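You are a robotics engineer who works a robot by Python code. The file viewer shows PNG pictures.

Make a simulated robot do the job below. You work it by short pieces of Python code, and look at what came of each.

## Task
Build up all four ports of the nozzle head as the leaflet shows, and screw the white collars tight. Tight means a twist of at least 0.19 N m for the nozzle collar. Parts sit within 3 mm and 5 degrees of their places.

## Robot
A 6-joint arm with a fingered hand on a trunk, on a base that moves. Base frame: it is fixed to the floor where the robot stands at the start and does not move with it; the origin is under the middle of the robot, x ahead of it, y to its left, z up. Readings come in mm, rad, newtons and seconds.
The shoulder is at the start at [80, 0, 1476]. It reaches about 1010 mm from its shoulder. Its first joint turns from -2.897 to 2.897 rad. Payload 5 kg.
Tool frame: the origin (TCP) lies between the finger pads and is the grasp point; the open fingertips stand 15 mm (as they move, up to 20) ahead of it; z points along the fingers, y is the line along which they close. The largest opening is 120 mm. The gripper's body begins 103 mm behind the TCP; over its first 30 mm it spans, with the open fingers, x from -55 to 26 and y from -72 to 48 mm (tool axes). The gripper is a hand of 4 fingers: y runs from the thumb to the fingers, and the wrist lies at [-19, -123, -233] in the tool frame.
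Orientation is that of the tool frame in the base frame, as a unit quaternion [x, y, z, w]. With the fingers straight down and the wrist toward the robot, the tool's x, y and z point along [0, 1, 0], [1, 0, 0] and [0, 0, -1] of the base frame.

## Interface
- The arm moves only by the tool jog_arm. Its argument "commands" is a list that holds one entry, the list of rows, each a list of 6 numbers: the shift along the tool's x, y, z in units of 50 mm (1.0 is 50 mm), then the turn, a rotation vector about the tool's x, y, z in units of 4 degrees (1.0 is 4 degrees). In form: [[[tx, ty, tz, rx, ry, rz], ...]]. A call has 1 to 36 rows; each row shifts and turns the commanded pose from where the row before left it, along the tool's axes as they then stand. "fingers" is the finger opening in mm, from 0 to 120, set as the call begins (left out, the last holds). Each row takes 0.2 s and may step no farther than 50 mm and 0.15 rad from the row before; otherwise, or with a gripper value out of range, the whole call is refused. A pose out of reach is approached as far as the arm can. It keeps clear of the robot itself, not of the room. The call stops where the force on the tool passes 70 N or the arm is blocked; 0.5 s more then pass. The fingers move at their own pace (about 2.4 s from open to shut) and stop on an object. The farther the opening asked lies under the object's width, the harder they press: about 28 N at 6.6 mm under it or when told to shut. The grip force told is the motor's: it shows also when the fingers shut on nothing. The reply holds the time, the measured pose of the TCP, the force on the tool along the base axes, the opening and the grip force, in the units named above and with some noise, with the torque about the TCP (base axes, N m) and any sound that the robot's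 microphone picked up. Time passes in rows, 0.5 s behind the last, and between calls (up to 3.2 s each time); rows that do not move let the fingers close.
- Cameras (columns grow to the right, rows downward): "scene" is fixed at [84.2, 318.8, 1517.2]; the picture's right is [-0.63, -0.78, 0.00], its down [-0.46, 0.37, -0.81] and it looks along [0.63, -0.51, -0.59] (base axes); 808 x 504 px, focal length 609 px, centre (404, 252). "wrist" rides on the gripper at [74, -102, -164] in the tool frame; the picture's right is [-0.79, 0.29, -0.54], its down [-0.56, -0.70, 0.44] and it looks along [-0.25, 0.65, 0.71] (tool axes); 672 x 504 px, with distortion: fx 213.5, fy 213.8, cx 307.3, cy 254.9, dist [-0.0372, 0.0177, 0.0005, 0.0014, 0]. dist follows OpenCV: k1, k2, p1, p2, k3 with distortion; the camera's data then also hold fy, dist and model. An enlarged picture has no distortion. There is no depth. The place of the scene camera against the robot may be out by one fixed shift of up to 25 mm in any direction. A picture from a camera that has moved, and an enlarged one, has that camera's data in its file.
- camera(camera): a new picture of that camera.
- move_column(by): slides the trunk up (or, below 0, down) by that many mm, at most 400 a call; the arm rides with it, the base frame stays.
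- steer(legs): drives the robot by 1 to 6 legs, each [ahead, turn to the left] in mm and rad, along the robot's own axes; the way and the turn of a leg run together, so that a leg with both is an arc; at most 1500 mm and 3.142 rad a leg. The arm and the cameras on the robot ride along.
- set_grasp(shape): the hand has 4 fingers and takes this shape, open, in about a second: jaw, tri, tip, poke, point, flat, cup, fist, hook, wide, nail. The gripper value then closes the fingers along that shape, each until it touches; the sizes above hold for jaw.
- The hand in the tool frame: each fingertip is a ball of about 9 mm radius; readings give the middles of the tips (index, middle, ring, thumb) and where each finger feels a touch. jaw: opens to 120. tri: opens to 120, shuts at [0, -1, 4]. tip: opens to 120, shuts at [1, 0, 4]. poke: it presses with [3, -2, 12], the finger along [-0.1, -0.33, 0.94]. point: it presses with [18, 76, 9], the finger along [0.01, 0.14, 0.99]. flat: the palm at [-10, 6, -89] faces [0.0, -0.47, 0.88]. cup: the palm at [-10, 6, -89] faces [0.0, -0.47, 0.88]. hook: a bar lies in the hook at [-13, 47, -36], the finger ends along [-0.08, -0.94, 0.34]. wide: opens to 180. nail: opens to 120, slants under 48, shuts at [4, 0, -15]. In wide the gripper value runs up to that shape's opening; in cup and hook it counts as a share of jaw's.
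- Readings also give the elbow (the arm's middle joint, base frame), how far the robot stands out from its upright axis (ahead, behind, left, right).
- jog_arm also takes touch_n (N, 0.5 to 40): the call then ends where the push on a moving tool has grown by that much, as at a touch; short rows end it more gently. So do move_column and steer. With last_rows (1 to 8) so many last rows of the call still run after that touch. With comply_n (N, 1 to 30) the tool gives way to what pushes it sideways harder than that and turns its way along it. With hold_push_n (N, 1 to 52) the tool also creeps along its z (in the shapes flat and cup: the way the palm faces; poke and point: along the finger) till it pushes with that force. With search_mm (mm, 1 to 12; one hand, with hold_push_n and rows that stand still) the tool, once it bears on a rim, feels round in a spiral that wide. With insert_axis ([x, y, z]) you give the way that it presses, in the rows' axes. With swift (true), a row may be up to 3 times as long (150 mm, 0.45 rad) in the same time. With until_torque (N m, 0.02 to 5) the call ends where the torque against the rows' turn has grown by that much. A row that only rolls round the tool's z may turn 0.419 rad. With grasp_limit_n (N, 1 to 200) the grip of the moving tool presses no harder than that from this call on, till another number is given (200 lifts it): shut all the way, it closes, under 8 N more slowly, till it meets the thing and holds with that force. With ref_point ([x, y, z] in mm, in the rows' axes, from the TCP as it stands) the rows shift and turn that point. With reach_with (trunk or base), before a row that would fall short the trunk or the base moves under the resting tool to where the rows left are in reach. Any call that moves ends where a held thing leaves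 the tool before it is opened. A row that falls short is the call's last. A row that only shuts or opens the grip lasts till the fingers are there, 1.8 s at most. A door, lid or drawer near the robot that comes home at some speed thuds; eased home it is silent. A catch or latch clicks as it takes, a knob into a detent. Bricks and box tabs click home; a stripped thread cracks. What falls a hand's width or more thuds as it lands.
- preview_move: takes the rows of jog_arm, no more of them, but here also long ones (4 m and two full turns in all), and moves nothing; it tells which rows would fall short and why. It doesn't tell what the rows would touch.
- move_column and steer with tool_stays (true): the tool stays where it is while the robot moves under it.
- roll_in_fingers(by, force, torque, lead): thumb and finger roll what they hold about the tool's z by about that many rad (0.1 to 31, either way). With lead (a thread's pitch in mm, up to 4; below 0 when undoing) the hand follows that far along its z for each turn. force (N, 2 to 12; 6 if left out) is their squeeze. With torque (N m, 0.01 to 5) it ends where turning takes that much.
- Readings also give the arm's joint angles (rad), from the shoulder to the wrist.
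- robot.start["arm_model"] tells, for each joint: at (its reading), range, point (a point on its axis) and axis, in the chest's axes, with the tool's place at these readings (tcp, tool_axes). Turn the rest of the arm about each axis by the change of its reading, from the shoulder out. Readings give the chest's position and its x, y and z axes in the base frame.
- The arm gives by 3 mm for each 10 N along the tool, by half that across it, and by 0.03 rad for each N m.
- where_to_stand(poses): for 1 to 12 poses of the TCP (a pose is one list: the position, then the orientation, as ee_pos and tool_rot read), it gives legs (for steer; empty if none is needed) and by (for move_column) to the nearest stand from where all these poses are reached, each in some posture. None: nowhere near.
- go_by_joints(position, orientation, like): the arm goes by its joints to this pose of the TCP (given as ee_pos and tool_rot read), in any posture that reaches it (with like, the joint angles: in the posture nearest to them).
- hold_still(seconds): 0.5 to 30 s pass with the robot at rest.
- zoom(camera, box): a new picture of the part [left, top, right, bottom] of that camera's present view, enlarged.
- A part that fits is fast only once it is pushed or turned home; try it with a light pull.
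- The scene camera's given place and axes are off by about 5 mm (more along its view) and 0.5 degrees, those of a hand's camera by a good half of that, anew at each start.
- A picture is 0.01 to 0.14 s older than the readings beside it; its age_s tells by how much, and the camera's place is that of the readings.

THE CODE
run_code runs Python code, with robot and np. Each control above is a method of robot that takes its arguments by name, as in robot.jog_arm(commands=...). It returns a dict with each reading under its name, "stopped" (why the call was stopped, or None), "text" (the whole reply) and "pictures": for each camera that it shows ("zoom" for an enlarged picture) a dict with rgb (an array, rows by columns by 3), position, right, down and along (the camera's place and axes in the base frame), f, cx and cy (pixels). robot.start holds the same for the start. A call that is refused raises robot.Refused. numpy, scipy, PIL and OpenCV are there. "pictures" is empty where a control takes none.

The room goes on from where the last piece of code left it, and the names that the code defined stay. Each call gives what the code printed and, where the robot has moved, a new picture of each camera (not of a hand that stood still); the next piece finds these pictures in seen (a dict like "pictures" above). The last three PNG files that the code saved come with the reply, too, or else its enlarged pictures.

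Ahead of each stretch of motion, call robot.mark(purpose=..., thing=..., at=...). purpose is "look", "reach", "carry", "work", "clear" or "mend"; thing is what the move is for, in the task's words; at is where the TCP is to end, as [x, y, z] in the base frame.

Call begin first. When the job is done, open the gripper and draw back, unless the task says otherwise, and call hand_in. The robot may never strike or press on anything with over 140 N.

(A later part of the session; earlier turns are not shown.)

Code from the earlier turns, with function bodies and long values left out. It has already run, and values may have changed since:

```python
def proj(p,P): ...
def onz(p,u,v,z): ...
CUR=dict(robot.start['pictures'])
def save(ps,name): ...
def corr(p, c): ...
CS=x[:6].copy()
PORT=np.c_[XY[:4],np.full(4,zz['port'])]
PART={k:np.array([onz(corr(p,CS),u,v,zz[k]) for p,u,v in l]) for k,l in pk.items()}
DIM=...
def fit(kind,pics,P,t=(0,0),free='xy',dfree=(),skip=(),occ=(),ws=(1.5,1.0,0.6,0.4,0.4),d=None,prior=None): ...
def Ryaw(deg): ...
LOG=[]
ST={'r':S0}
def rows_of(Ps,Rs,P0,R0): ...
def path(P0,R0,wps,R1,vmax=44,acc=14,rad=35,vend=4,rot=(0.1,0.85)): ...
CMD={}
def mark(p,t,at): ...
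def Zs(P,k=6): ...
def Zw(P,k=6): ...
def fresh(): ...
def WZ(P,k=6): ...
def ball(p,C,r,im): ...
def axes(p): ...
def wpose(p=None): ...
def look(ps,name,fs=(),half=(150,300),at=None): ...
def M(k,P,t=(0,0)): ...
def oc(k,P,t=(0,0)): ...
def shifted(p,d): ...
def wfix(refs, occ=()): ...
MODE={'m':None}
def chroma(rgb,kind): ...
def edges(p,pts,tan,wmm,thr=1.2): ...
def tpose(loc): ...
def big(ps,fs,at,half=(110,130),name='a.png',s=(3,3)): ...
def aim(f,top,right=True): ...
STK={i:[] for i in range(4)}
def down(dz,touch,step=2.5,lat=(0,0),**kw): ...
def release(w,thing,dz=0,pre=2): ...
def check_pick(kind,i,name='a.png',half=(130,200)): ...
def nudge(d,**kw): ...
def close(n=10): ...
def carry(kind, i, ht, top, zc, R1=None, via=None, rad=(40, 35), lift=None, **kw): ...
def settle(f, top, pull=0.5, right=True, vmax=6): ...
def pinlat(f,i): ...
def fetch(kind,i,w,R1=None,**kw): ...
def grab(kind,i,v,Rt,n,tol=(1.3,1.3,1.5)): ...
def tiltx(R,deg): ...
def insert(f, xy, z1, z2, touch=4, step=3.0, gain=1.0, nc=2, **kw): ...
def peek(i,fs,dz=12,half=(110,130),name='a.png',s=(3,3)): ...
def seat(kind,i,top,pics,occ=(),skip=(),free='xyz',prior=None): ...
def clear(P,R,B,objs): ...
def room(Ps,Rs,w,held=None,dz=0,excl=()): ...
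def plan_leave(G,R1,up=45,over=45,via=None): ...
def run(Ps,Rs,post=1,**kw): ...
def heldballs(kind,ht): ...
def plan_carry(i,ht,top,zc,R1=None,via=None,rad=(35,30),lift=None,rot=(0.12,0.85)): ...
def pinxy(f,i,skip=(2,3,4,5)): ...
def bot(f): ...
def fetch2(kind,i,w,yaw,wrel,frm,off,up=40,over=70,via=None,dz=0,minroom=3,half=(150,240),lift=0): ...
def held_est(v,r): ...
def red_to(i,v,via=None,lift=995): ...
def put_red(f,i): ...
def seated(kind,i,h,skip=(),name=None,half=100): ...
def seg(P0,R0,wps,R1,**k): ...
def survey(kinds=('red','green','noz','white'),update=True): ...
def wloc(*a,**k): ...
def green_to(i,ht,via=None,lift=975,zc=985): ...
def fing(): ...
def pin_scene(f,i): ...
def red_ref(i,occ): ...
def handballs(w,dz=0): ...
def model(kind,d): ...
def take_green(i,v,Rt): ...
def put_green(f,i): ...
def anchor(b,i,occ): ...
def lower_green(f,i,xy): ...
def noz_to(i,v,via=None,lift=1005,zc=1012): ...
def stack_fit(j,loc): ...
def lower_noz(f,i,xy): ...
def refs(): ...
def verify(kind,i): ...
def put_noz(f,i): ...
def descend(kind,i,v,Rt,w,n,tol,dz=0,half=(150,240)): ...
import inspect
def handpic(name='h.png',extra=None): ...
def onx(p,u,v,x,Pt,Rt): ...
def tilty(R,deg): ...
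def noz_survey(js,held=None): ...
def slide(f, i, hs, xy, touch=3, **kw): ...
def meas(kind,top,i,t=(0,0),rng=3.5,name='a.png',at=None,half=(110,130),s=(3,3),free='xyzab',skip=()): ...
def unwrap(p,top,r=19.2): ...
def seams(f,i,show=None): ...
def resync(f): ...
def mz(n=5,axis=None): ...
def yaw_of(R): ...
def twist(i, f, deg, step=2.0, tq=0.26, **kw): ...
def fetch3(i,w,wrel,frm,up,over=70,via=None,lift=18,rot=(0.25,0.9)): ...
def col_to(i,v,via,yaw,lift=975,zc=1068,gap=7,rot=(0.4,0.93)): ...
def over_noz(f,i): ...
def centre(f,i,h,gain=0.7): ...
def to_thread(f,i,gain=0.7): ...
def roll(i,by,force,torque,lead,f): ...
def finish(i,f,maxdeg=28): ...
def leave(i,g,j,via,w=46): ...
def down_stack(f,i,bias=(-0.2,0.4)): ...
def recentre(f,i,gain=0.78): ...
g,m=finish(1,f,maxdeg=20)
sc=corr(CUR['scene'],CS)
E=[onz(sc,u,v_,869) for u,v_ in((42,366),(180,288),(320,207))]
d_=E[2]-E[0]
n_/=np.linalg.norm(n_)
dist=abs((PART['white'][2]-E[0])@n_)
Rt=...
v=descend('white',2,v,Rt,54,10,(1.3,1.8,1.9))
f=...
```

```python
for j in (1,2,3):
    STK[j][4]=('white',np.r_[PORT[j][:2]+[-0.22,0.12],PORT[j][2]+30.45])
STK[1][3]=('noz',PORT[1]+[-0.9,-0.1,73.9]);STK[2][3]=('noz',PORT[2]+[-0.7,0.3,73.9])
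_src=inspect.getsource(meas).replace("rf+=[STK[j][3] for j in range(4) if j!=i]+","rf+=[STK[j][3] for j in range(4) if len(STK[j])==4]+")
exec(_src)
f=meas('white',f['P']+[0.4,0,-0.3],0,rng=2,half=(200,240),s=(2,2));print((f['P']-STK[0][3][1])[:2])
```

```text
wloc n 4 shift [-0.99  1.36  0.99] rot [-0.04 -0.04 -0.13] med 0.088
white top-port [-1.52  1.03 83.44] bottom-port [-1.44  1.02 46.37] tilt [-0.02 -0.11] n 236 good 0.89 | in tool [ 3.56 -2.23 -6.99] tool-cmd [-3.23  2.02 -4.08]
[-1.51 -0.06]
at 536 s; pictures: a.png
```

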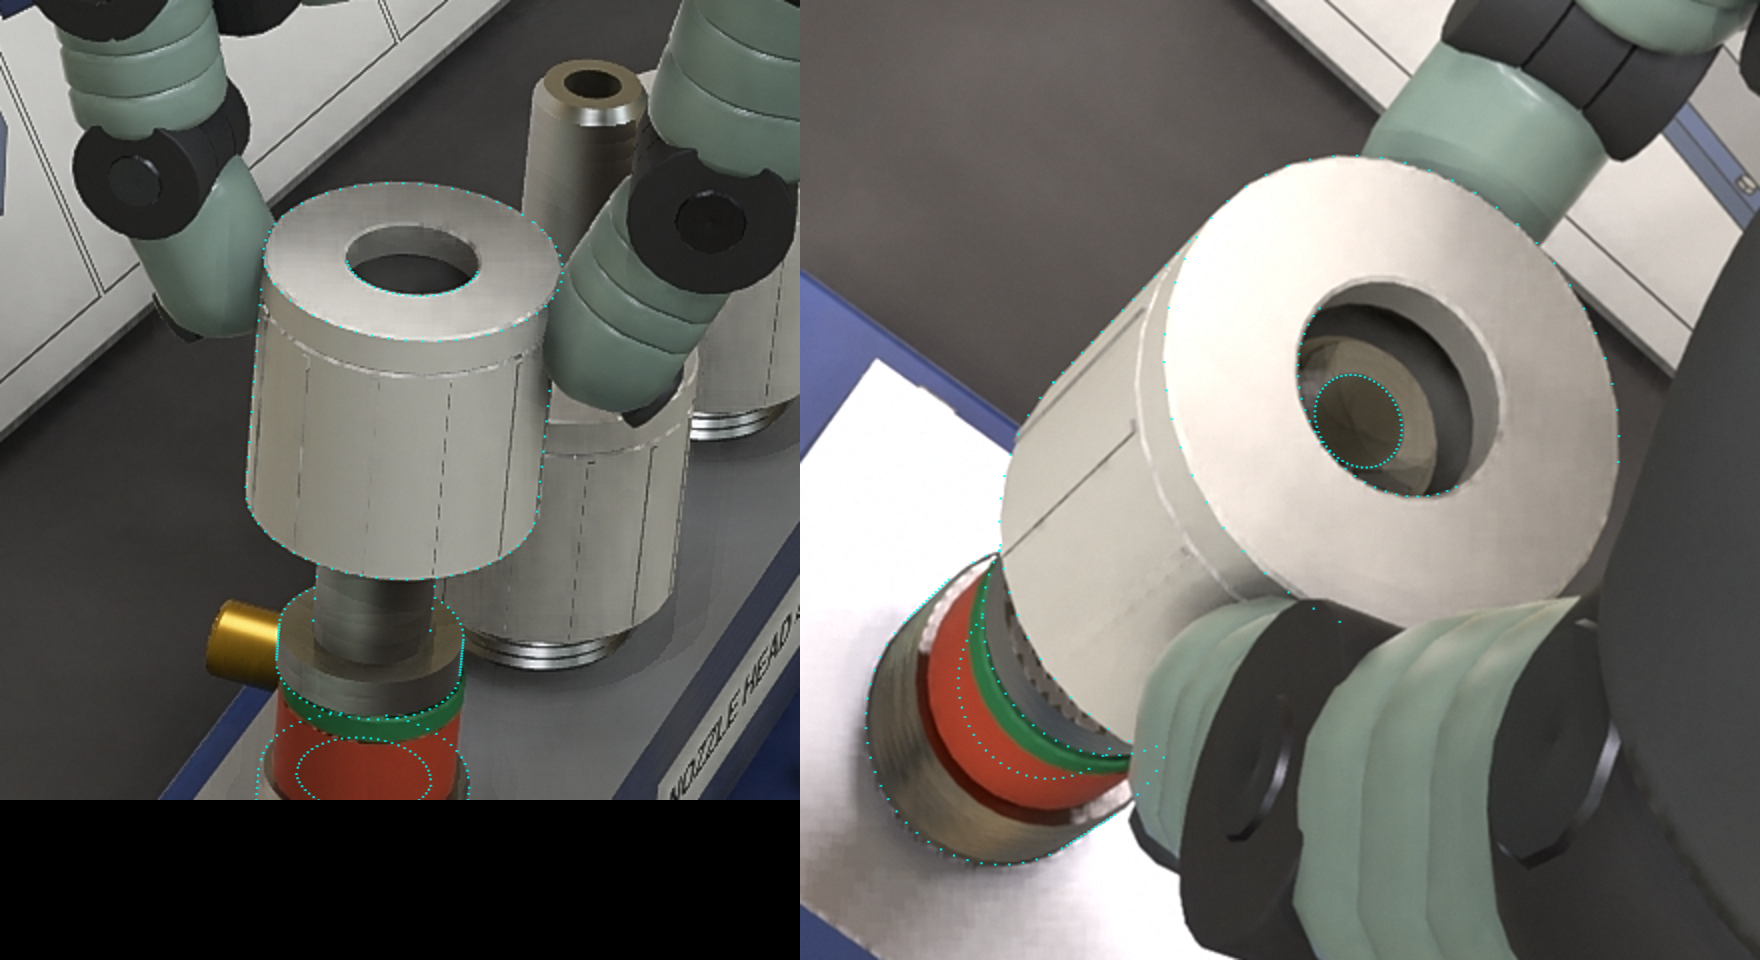

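```python
hs=[82,80,77.5,74,70,65,60,55,50,45,42,39.5];n0=(STK[0][3][1]*0.7+PORT[0]*0.3)[:2]+[-0.45,0];n1=PORT[0][:2]+[-0.8,0.2]
f=slide(f,0,hs,np.array([n0+(n1-n0)*np.clip((70-h_)/25,0,1) for h_ in hs]),touch=2.5)
if not ST['r']['stopped'] and f['good']>0.7 and abs(np.degrees(f['t'])).max()<1.2:
    f=recentre(f,0)
    if np.linalg.norm((bot(f)-PORT[0])[:2])<1.3:f=to_thread(f,0)
```

```text
t 538.8 pos [644.5, -300.3, 962.1] yaw 32.0 z [-0.059, 0.1035] F [0.3, 0.4, 0.1] M [0.0, -0.01, -0.03] w 33.4 g 3.8 stop None
  wloc n 3 shift [-0.09  1.72  1.08] rot [-0.32  0.04 -0.03] med 0.099
white top-port [-0.8   0.7  39.14] bottom-port [-0.51  0.69  2.08] tilt [-0.02 -0.44] n 218 good 0.85 | in tool [ 3.56 -2.6  -6.74] tool-cmd [-2.92  2.68 -4.19]
[[1.1, 25.0, 4.6], [-11.1, -3.1, -67.4], [-33.6, -5.3, -76.1], [0.5, -27.1, 4.4]] [[2.0, 18.2, 5.7], None, None, [2.8, -20.0, 4.8]] [0.3, 0.4, 0.1]
t 540.6 pos [645.7, -300.6, 959.6] yaw 32.0 z [-0.0573, 0.1025] F [-0.4, -0.2, -0.2] M [0.04, 0.01, 0.0] w 33.0 g 4.4 stop stopped in row 7: the force on the tool changed by as much as was asked; the commanded pose now lies on the row's line, as far along as the tool got
clock: 540.6
ee_pos: [645.7, -300.6, 959.6]
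tool_rot: [0.484, 0.873, 0.031, -0.05]
contact_force: [-0.4, -0.2, -0.2]
moment: [0.04, 0.01, 0.0]
width: 33.0
gripper_force: 4.4
shape: tip
fingertips: [[1.1, 25.0, 4.6], [-11.1, -3.1, -67.4], [-33.0, -5.7, -74.9], [0.5, -27.1, 4.4]]
touch: [[2.4, 19.2, 4.6], -, -, [2.4, -20.5, 4.4]]
joint angles: [0.651, 0.284, 0.0, 1.672, 0.641, -1.719, -0.935]
elbow: [291.3, -223.0, 1095.8]
joints allow a turn about the tool's z of: [2.269, -0.698]
trunk travel left (down, up): [-755.0, 85.0]
robot x, y, heading: [88.1, -140.0, 0.061]
stands out: [618.0, 296.0, 338.0, 356.0]
chest position: [86.5, -142.2, 1474.8]
chest axes: [[0.9983, 0.0578, 0.0001], [-0.0578, 0.9983, 0.0], [-0.0001, 0.0, 1.0]]
stopped in row 7: the force on the tool changed by as much as was asked; the commanded pose now lies on the row's line, as far along as the tool got
  wloc n 3 shift [-1.12  2.18  0.09] rot [-0.28  0.02 -0.1 ] med 0.109
white top-port [-0.55  0.5  36.69] bottom-port [-0.55  0.63 -0.38] tilt [ 0.2 -0. ] n 219 good 0.85 | in tool [ 3.71 -2.34 -6.66] tool-cmd [-3.23  2.69 -1.39]
[[1.1, 25.0, 4.6], [-11.1, -3.1, -67.4], [-33.0, -5.7, -74.9], [0.5, -27.1, 4.4]] [[2.4, 19.2, 4.6], None, None, [2.4, -20.5, 4.4]] [-0.4, -0.2, -0.2]
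at 541 s; pictures: scene, wrist, a.png
```

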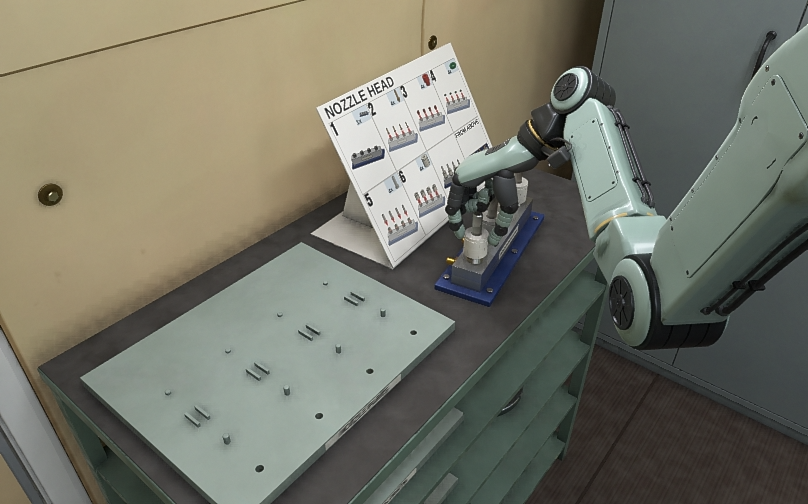

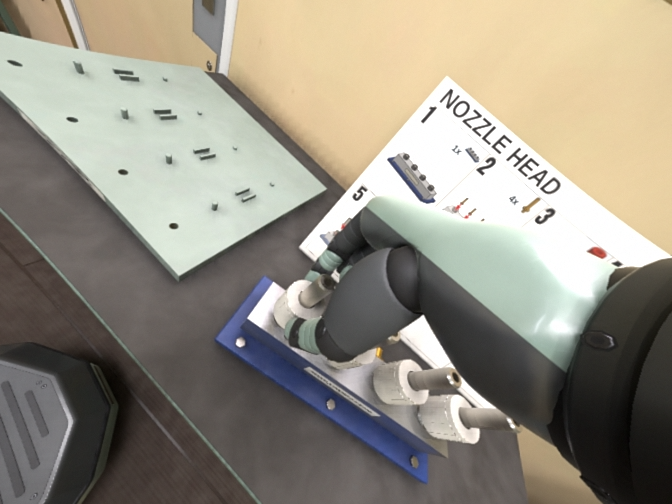

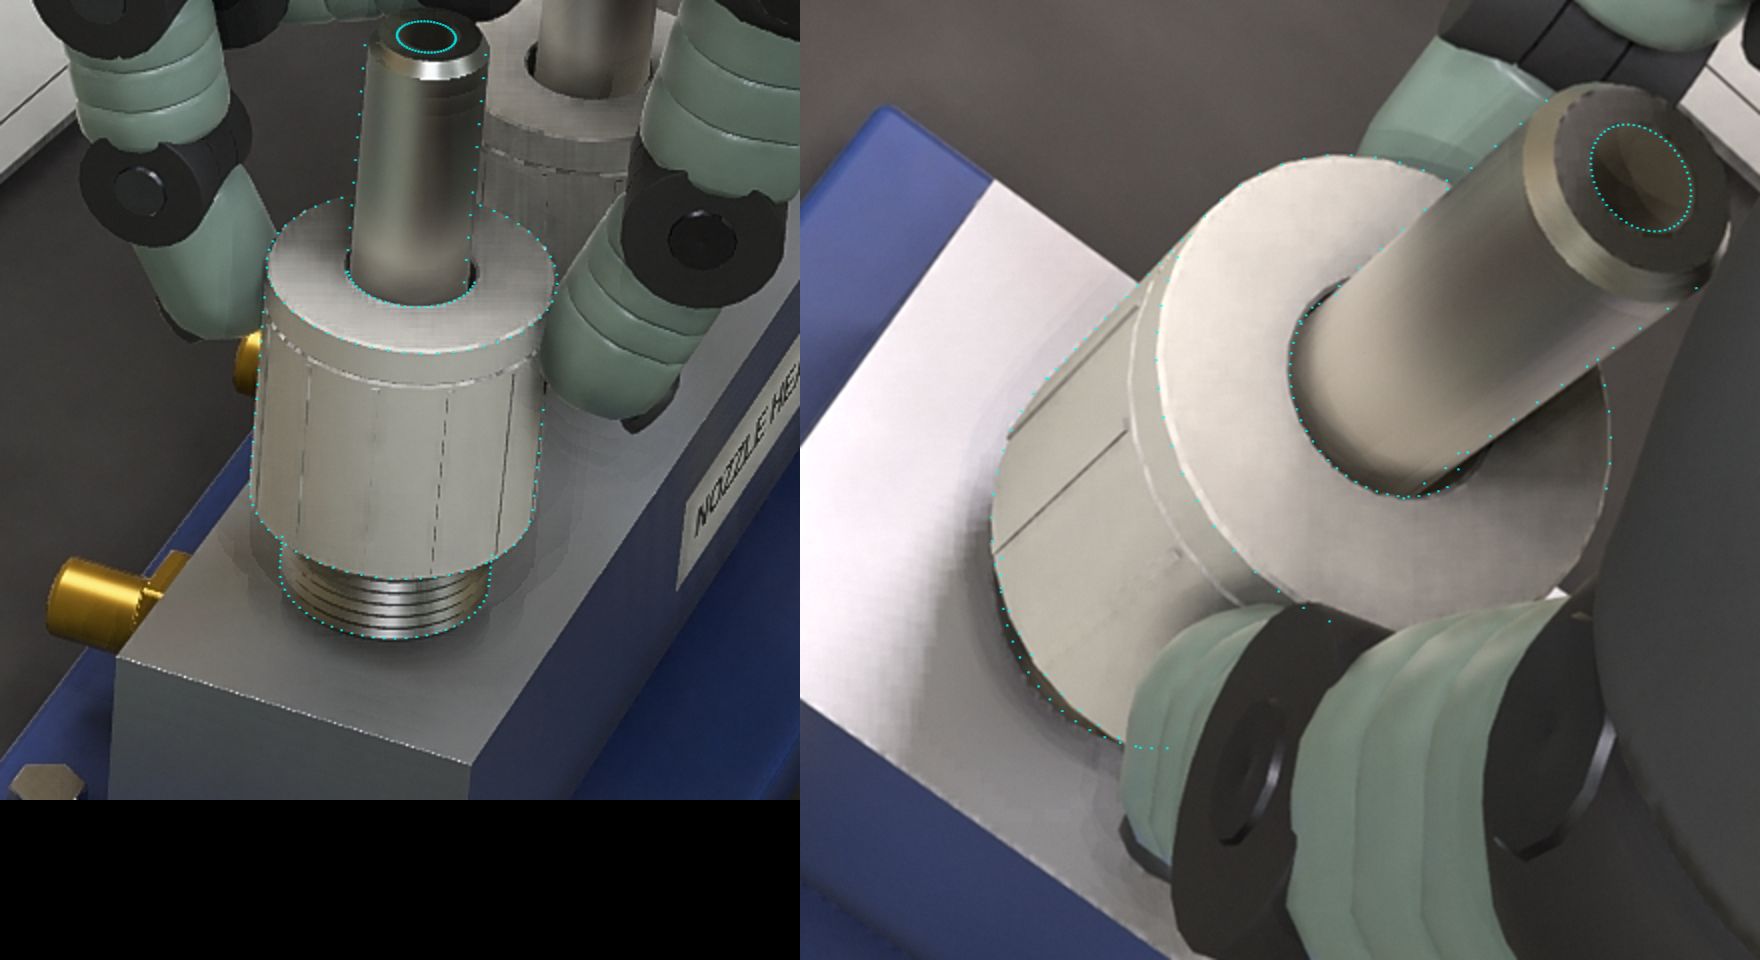

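```python
p=f['pics'][0];print(onz(p,*proj(p,f['P']),PORT[0][2]+36.37)-PORT[0])
seams(f,0)
f=roll(0,14.8,6,None,2.6,f)
```

```text
[-0.23  0.15 36.37]
  seams [[(93.2, 5), (151.8, 30), (182.8, 27)], [(121.8, 13), (153.8, 42), (204.2, 2)]]
t 605.6 pos [645.6, -300.3, 952.8] yaw 31.7 z [-0.0563, 0.1] F [0.7, 0.5, -0.4] M [-0.01, 0.02, -0.06] w 43.7 g 0.0 stop None
['clock: 605.6', 'ee_pos: [645.6, -300.3, 952.8]', 'contact_force: [0.7, 0.5, -0.4]', 'mean force: [-0.17, -0.01, 0.12]', 'moment: [-0.01, 0.02, -0.06]', 'width: 43.7', 'gripper_force: 0.0', 'shape: tip', 'fingertips: [[-0.2, 30.8, 4.3], [-11.1, -4.2, -55.7], [-32.7, -8.8, -66.2], [0.7, -31.9, 3.6]]', 'fingers rolled: 14.8', 'strokes: 23']
  wloc n 3 shift [-0.11  1.02  0.87] rot [-0.24 -0.01  0.01] med 0.096
white top-port [-0.15  0.09 30.34] bottom-port [-0.22  0.13 -6.73] tilt [0.08 0.11] n 235 good 0.85 | in tool [ 3.4  -2.51 -7.18] tool-cmd [ -2.87   2.65 -11.01]
collar moved [ 0.4  -0.41 -6.34] tool moved (seen) [ 0.37 -0.03 -6.82]
  seams [[(73.0, 8), (104.0, 2), (162.5, 38), (193.8, 18)], [(133.2, 24), (164.5, 33), (192.0, 9), (219.0, 2)]]
at 606 s; pictures: scene, wrist, a.png
```

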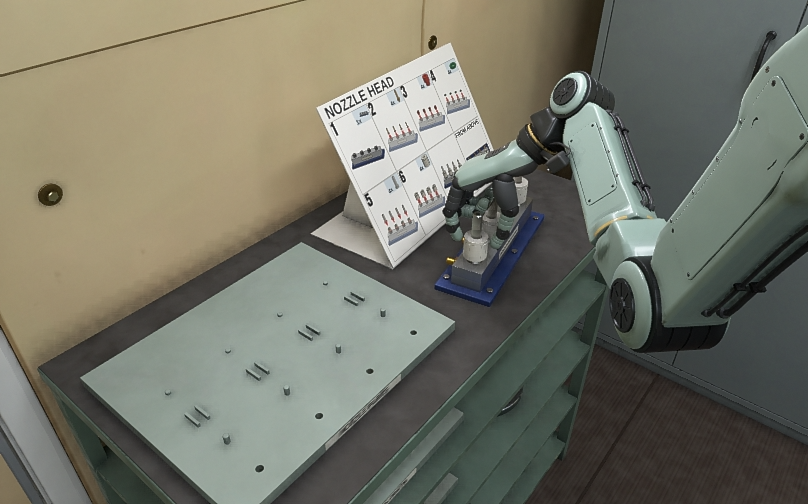

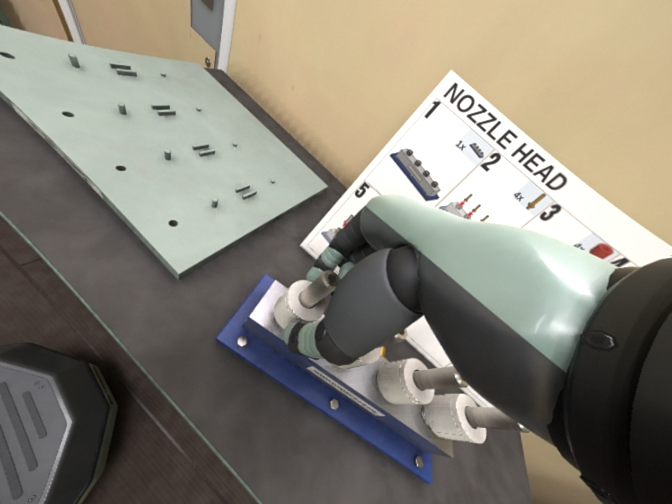

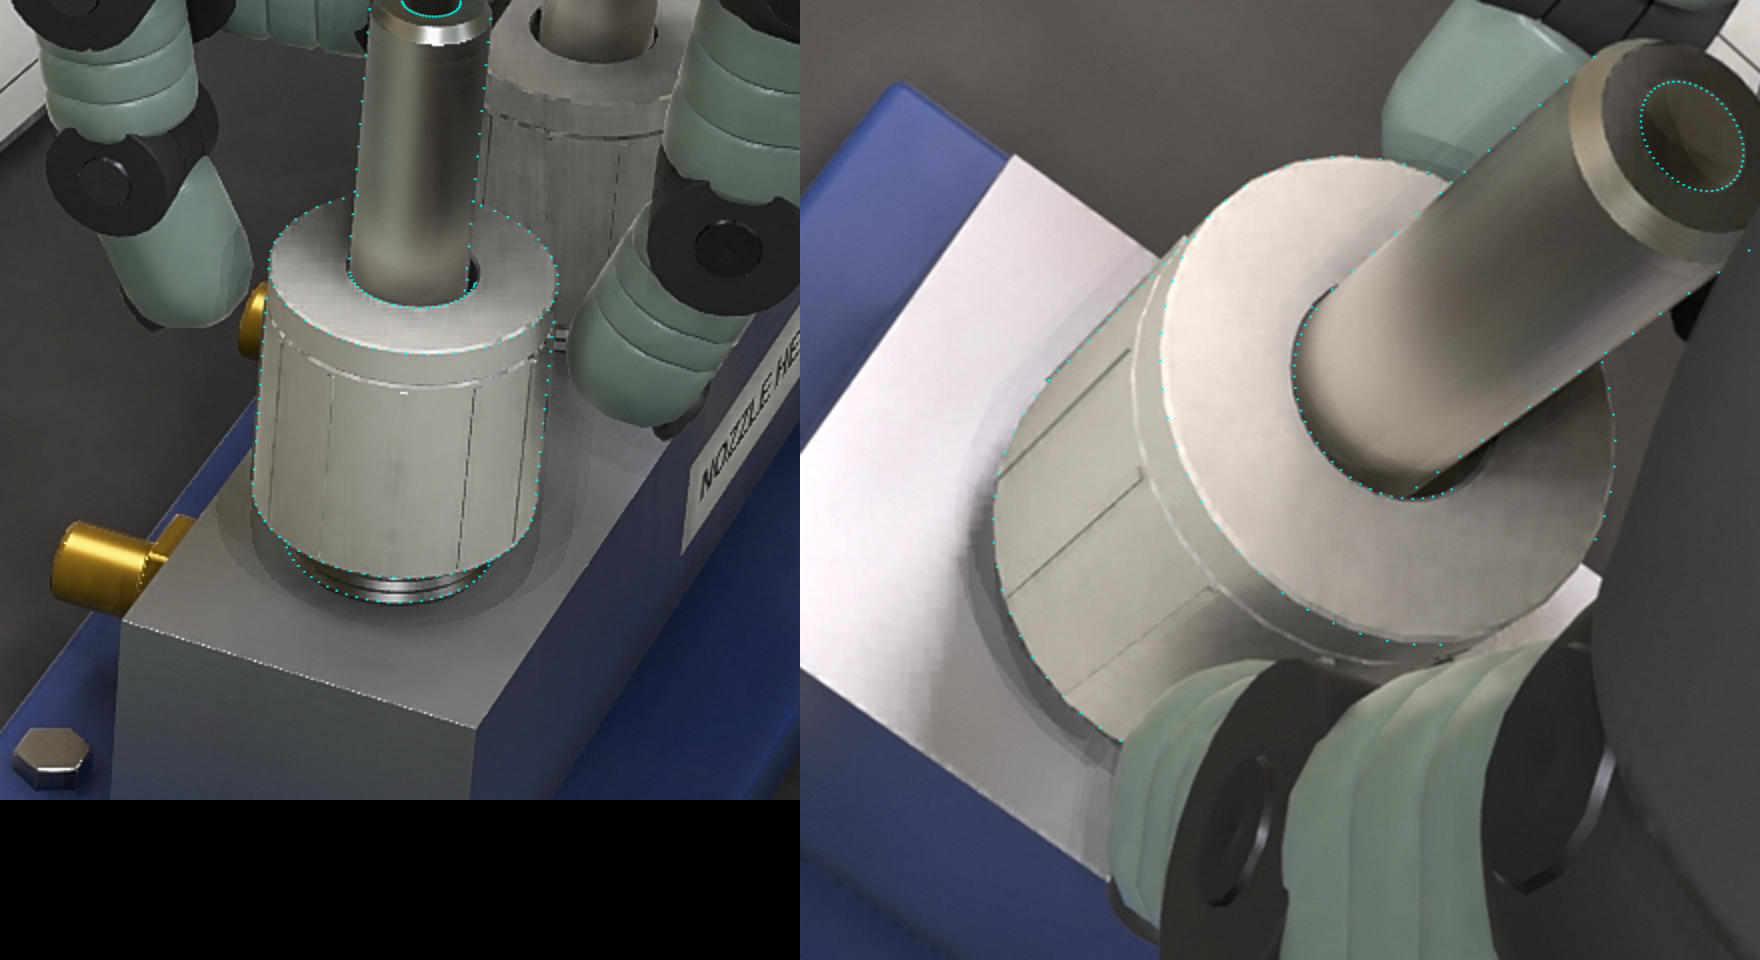

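```python
g,m=finish(0,f,maxdeg=20)
```

```text
t 607.0 pos [645.2, -300.6, 952.6] yaw 31.6 z [-0.0579, 0.101] F [-1.6, -0.7, -0.2] M [-0.01, -0.01, -0.05] w 32.9 g 21.8 stop None
    [0.6, 24.1, 3.3] [-0.1, -25.5, 2.6] [[1.1, 18.3, 4.6], None, None, [-0.4, -18.5, 3.3]] [-0.52, -0.14, 0.1]
   before -0.045 [-1.13, -0.77, -0.12]
t 610.5 pos [644.2, -299.3, 952.8] yaw 23.5 z [-0.0424, 0.1137] F [-0.3, 0.4, 0.5] M [-0.02, -0.03, 0.27] w 31.6 g 22.0 stop stopped in row 10: the torque grew by the amount asked; the commanded pose is now the measured one
clock: 610.5
ee_pos: [644.2, -299.3, 952.8]
tool_rot: [0.547, 0.835, 0.036, -0.049]
contact_force: [-0.3, 0.4, 0.5]
moment: [-0.02, -0.03, 0.27]
width: 31.6
gripper_force: 22.0
shape: tip
fingertips: [[0.6, 24.1, 3.3], [-10.9, -2.7, -69.2], [-32.5, -5.8, -78.0], [-2.9, -25.6, 2.7]]
touch: [[0.3, 18.1, 4.1], -, -, [-2.7, -18.2, 2.5]]
joint angles: [0.646, 0.23, 0.0, 1.728, 0.599, -1.641, -0.815]
elbow: [277.6, -210.2, 1087.1]
joints allow a turn about the tool's z of: [2.094, -0.873]
trunk travel left (down, up): [-755.0, 85.0]
robot x, y, heading: [88.1, -140.0, 0.061]
stands out: [611.0, 296.0, 338.0, 340.0]
chest position: [86.5, -142.4, 1474.9]
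chest axes: [[0.9983, 0.0577, 0.0], [-0.0577, 0.9983, 0.0001], [0.0, -0.0001, 1.0]]
stopped in row 10: the torque grew by the amount asked; the commanded pose is now the measured one
   hand turned 8.046069101968406
   moment [ 0.01 -0.03  0.31] +- [0.01 0.03 0.03] force [-0.39 -0.45 -0.04] z list [0.28 0.35 0.29]
  wloc n 3 shift [ 0.11  1.59 -0.44] rot [-0.2   0.11 -0.1 ] med 0.068
white top-port [-0.14  0.09 30.33] bottom-port [-0.24  0.23 -6.73] tilt [0.22 0.15] n 220 good 0.88 | in tool [ 2.54 -2.16 -7.6 ] tool-cmd [-2.94  2.25 -3.93]
  seams [[(71.5, 8), (161.2, 32), (192.5, 14)], [(132.5, 33), (163.5, 23), (191.2, 15)]]
at 612 s; pictures: scene, wrist, a.png
```

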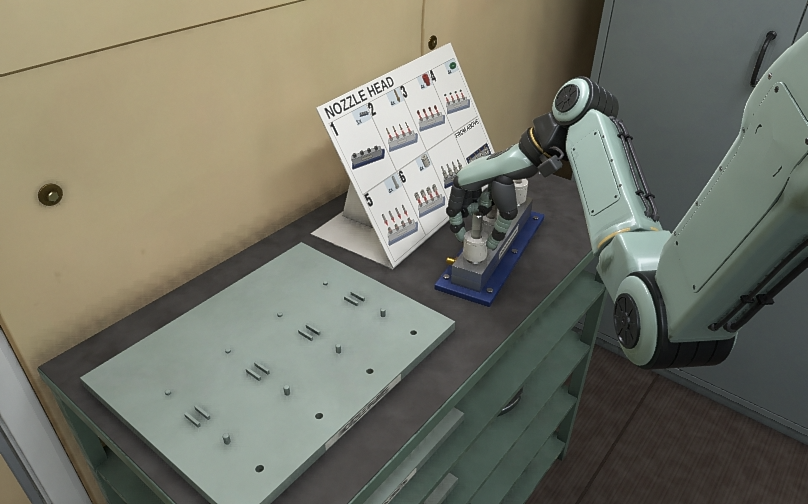

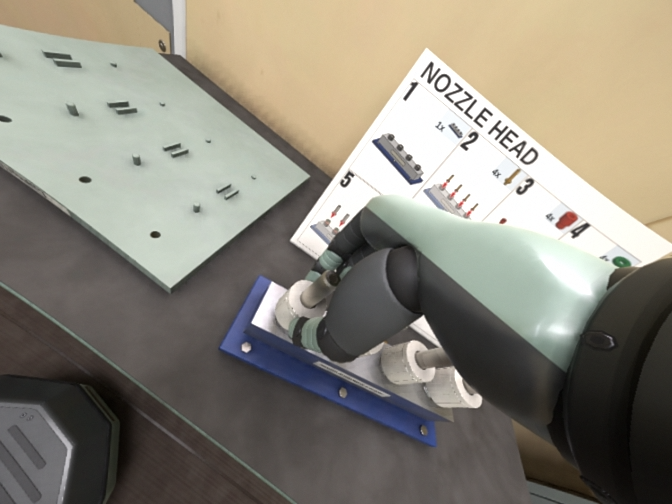

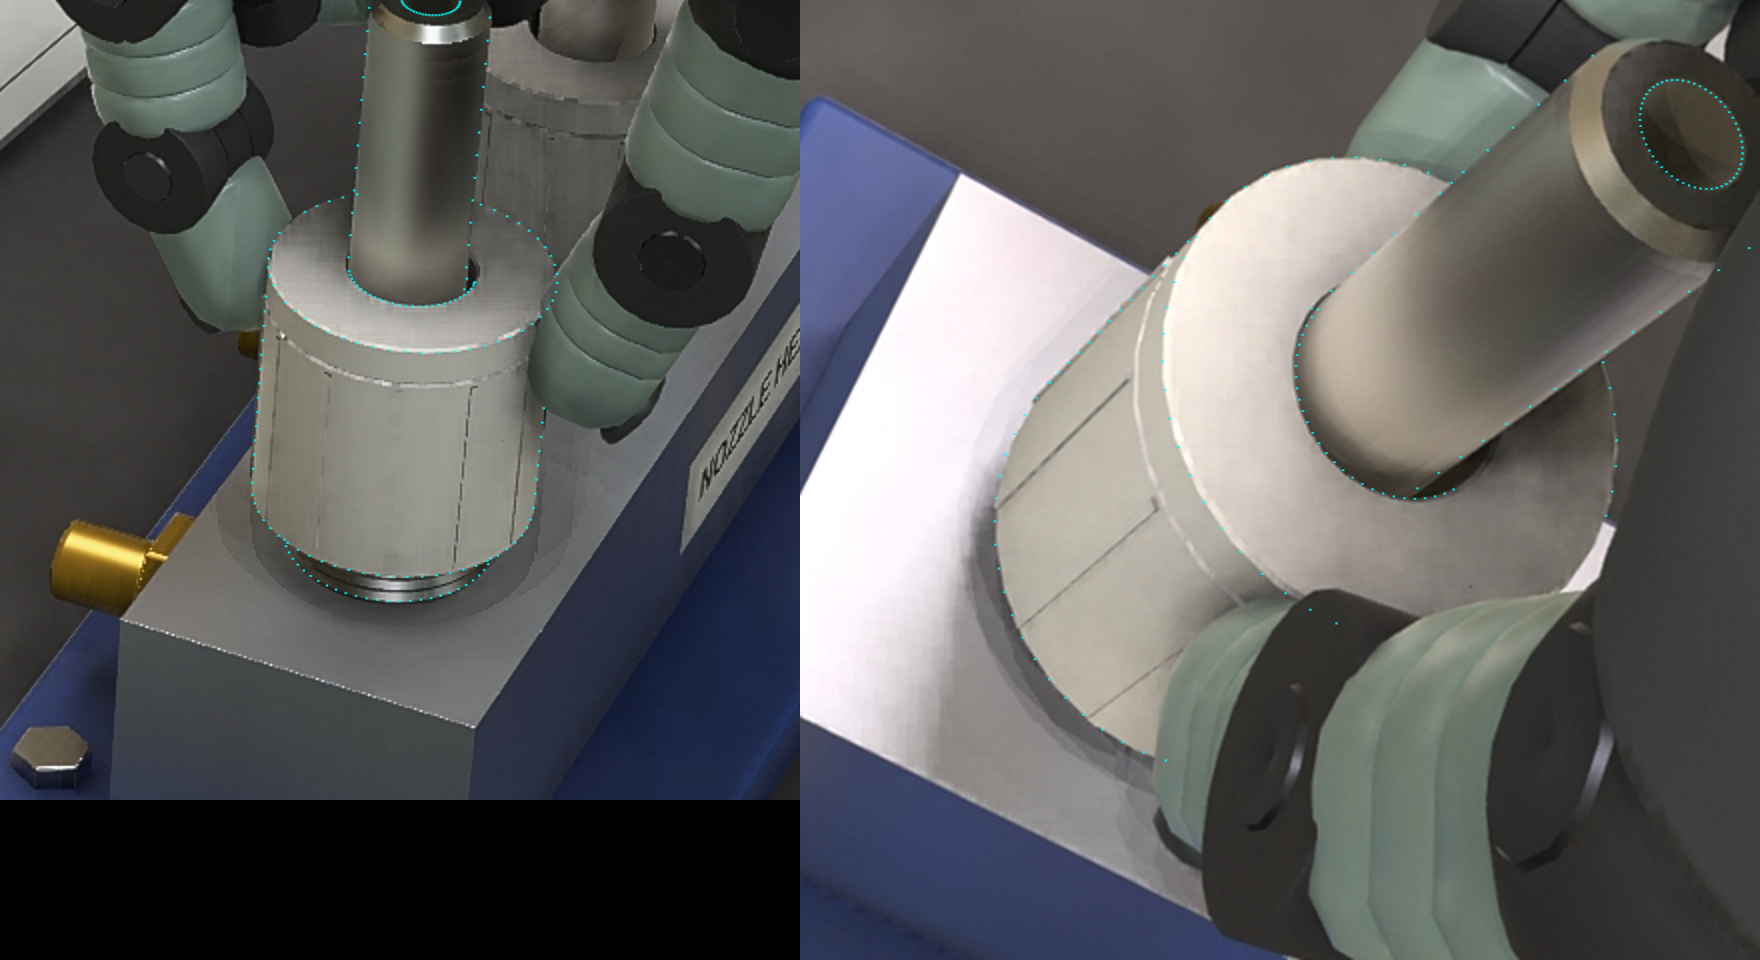

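```python
STK[0].append(('white',np.r_[PORT[0][:2]+[-0.22,0.12],g['P'][2]]))
resync(g);P0=CMD['P'].copy();R1=tilty(Ryaw(10),3)
G=np.array([590,-400,1100.])
Ps,Rs=path(P0,CMD['R'],[P0+[0,0,105],G],R1,acc=11,vmax=40,rad=[24],vend=3,rot=(0.45,0.95));Ps=[P0]+Ps;Rs=[CMD['R']]+Rs
print([tuple(np.r_[p,yaw_of(R_)].round().astype(int).tolist()) for p,R_ in zip(Ps,Rs)])
pr=robot.preview_move(commands=[rows_of(Ps[1:],Rs[1:],Ps[0],Rs[0])])['text'];print(pr[:120])
if room(Ps,Rs,60,excl=[('port',0)])>3 and pr.startswith('every row'):
    release(46,'white collar');mark('clear','white collar',G);run(Ps,Rs,fingers=60)
    fresh();C=(PORT[1]+PORT[2])/2+[0,0,25]
    save([Zs(C,4),Zw(C,2.2)],'h.png')
```

```text
[(648, -300, 956, 24), (648, -300, 963, 24), (648, -300, 981, 24), (648, -300, 1010, 24), (647, -302, 1049, 24), (632, -327, 1071, 21), (617, -354, 1082, 15), (605, -375, 1090, 11), (596, -389, 1096, 10), (591, -398, 1099, 10), (590, -400, 1100, 10)]
every row is in reach
fingertips at the last pose, as now bent (base frame): [[611.0, -393.0, 1093.0], [587.0, -413.0, 1
  room: leaflet (105, array([ 648., -300.,  956.])) parts (6, 'noz', array([ 648., -300.,  956.])) held (999,)
t 613.6 pos [644.4, -299.3, 952.8] yaw 23.0 z [-0.043, 0.1123] F [-0.5, -0.2, -0.1] M [-0.03, 0.0, 0.0] w 47.5 g 0.1 stop None
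t 616.0 pos [586.5, -397.7, 1097.0] yaw 9.8 z [-0.0074, 0.0533] F [0.3, 0.4, -0.1] M [0.04, -0.01, -0.01] w 58.0 g 0.1 stop None
   rows 11 meas-cmd [-3.5  2.3 -3. ]
at 616 s; pictures: scene, wrist, h.png
```

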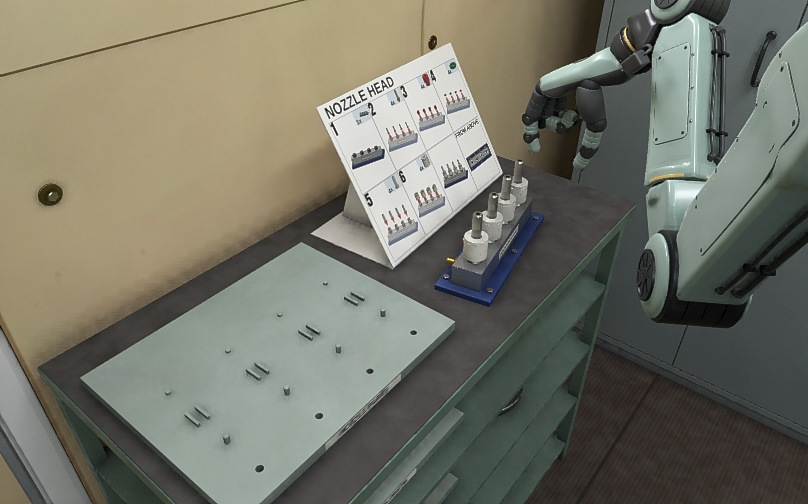

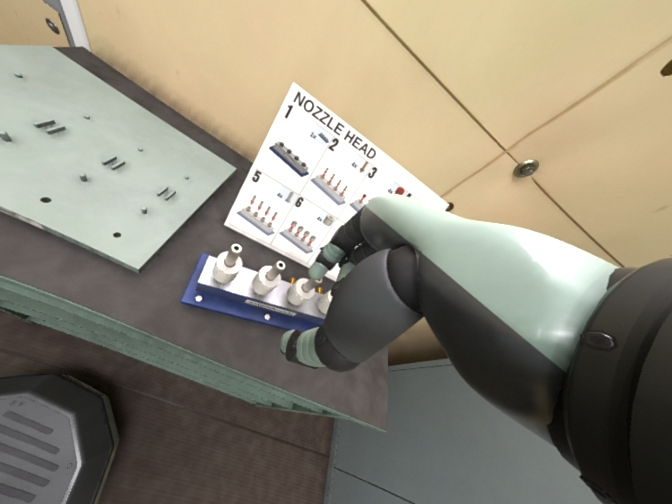

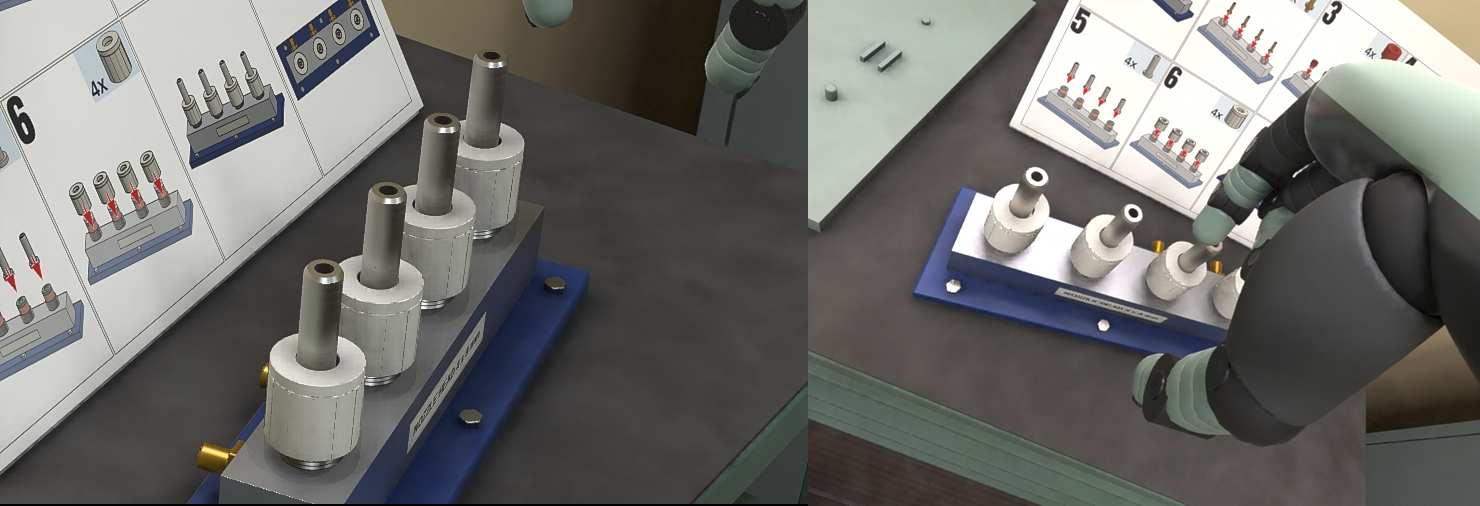

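```python
for j in range(4):
    out=[]
    for k,idx in (('white',4),('noz',3)):
        top=STK[j][idx][1];p=Zs(top+[0,0,-18]);oo=[oc(*e) for q in range(4) for n_,e in enumerate(STK[q]) if n_>=3 and not(q==j and n_==idx)]
        MODE['m']=k
        try:g_=fit(k,[p],top,free='xyz',occ=oo,prior=np.r_[.02,.02,.02,np.ones(2+len(DIM[k]))],ws=(1.0,0.6,0.4,0.3))
        finally:MODE['m']=None
        Q=onz(p,*proj(p,g_['P']),PORT[j][2]+(30.45 if k=='white' else 73.9));out.append((k,(Q-PORT[j]).round(2).tolist(),g_['n'],round(g_['good'],2)))
    print(j,out)
import re
print([(r['clock'],l) for r in LOG for l in r['text'].split('\n') if re.search('sound|heard|crack|thud|click',l)])
print(max(np.linalg.norm(r['contact_force']) for r in LOG))
```

```text
0 [('white', [-0.17, 0.1, 30.45], 133, 0.94), ('noz', [0.0, 0.86, 73.9], 84, 0.98)]
1 [('white', [-0.15, 0.02, 30.45], 95, 0.88), ('noz', [-0.49, -0.34, 73.9], 83, 0.98)]
2 [('white', [-0.16, 0.09, 30.45], 90, 0.9), ('noz', [-0.57, 0.16, 73.9], 83, 0.96)]
3 [('white', [-0.21, 0.12, 30.45], 87, 0.91), ('noz', [0.12, 0.55, 73.9], 83, 0.9)]
[]
5.89406481131655
at 616 s; pictures: 1848_zoom.png, 1849_zoom.png, 1850_zoom.png
```

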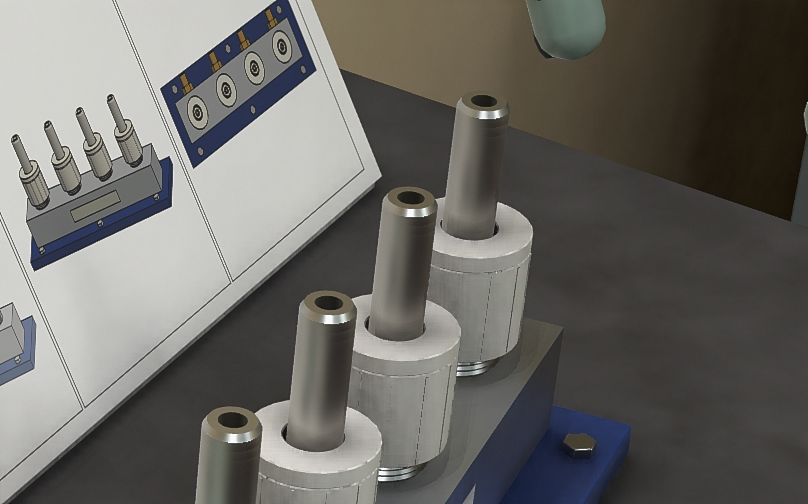

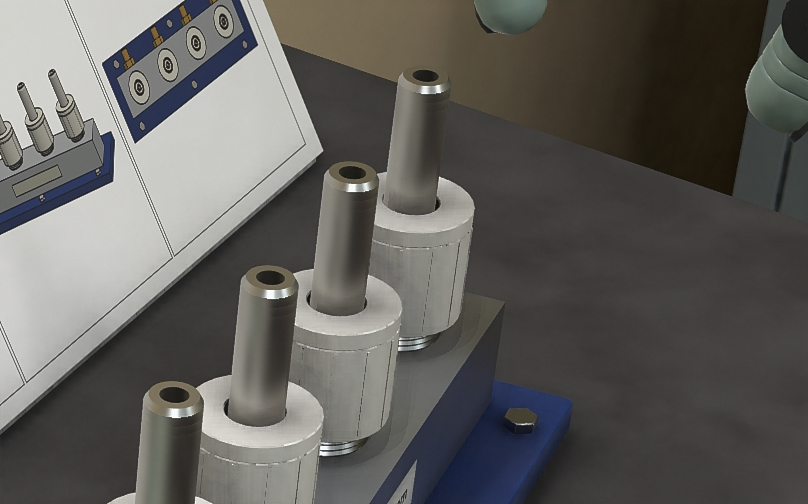

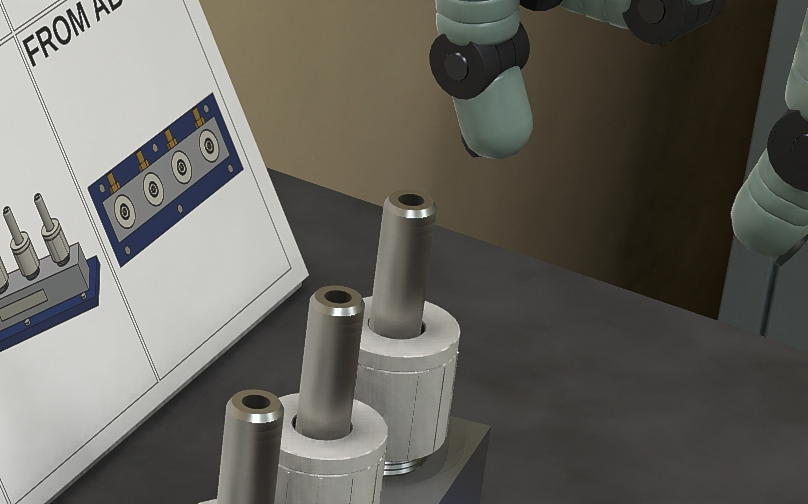

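Request:
hand_in()

```text
Handed in.
```

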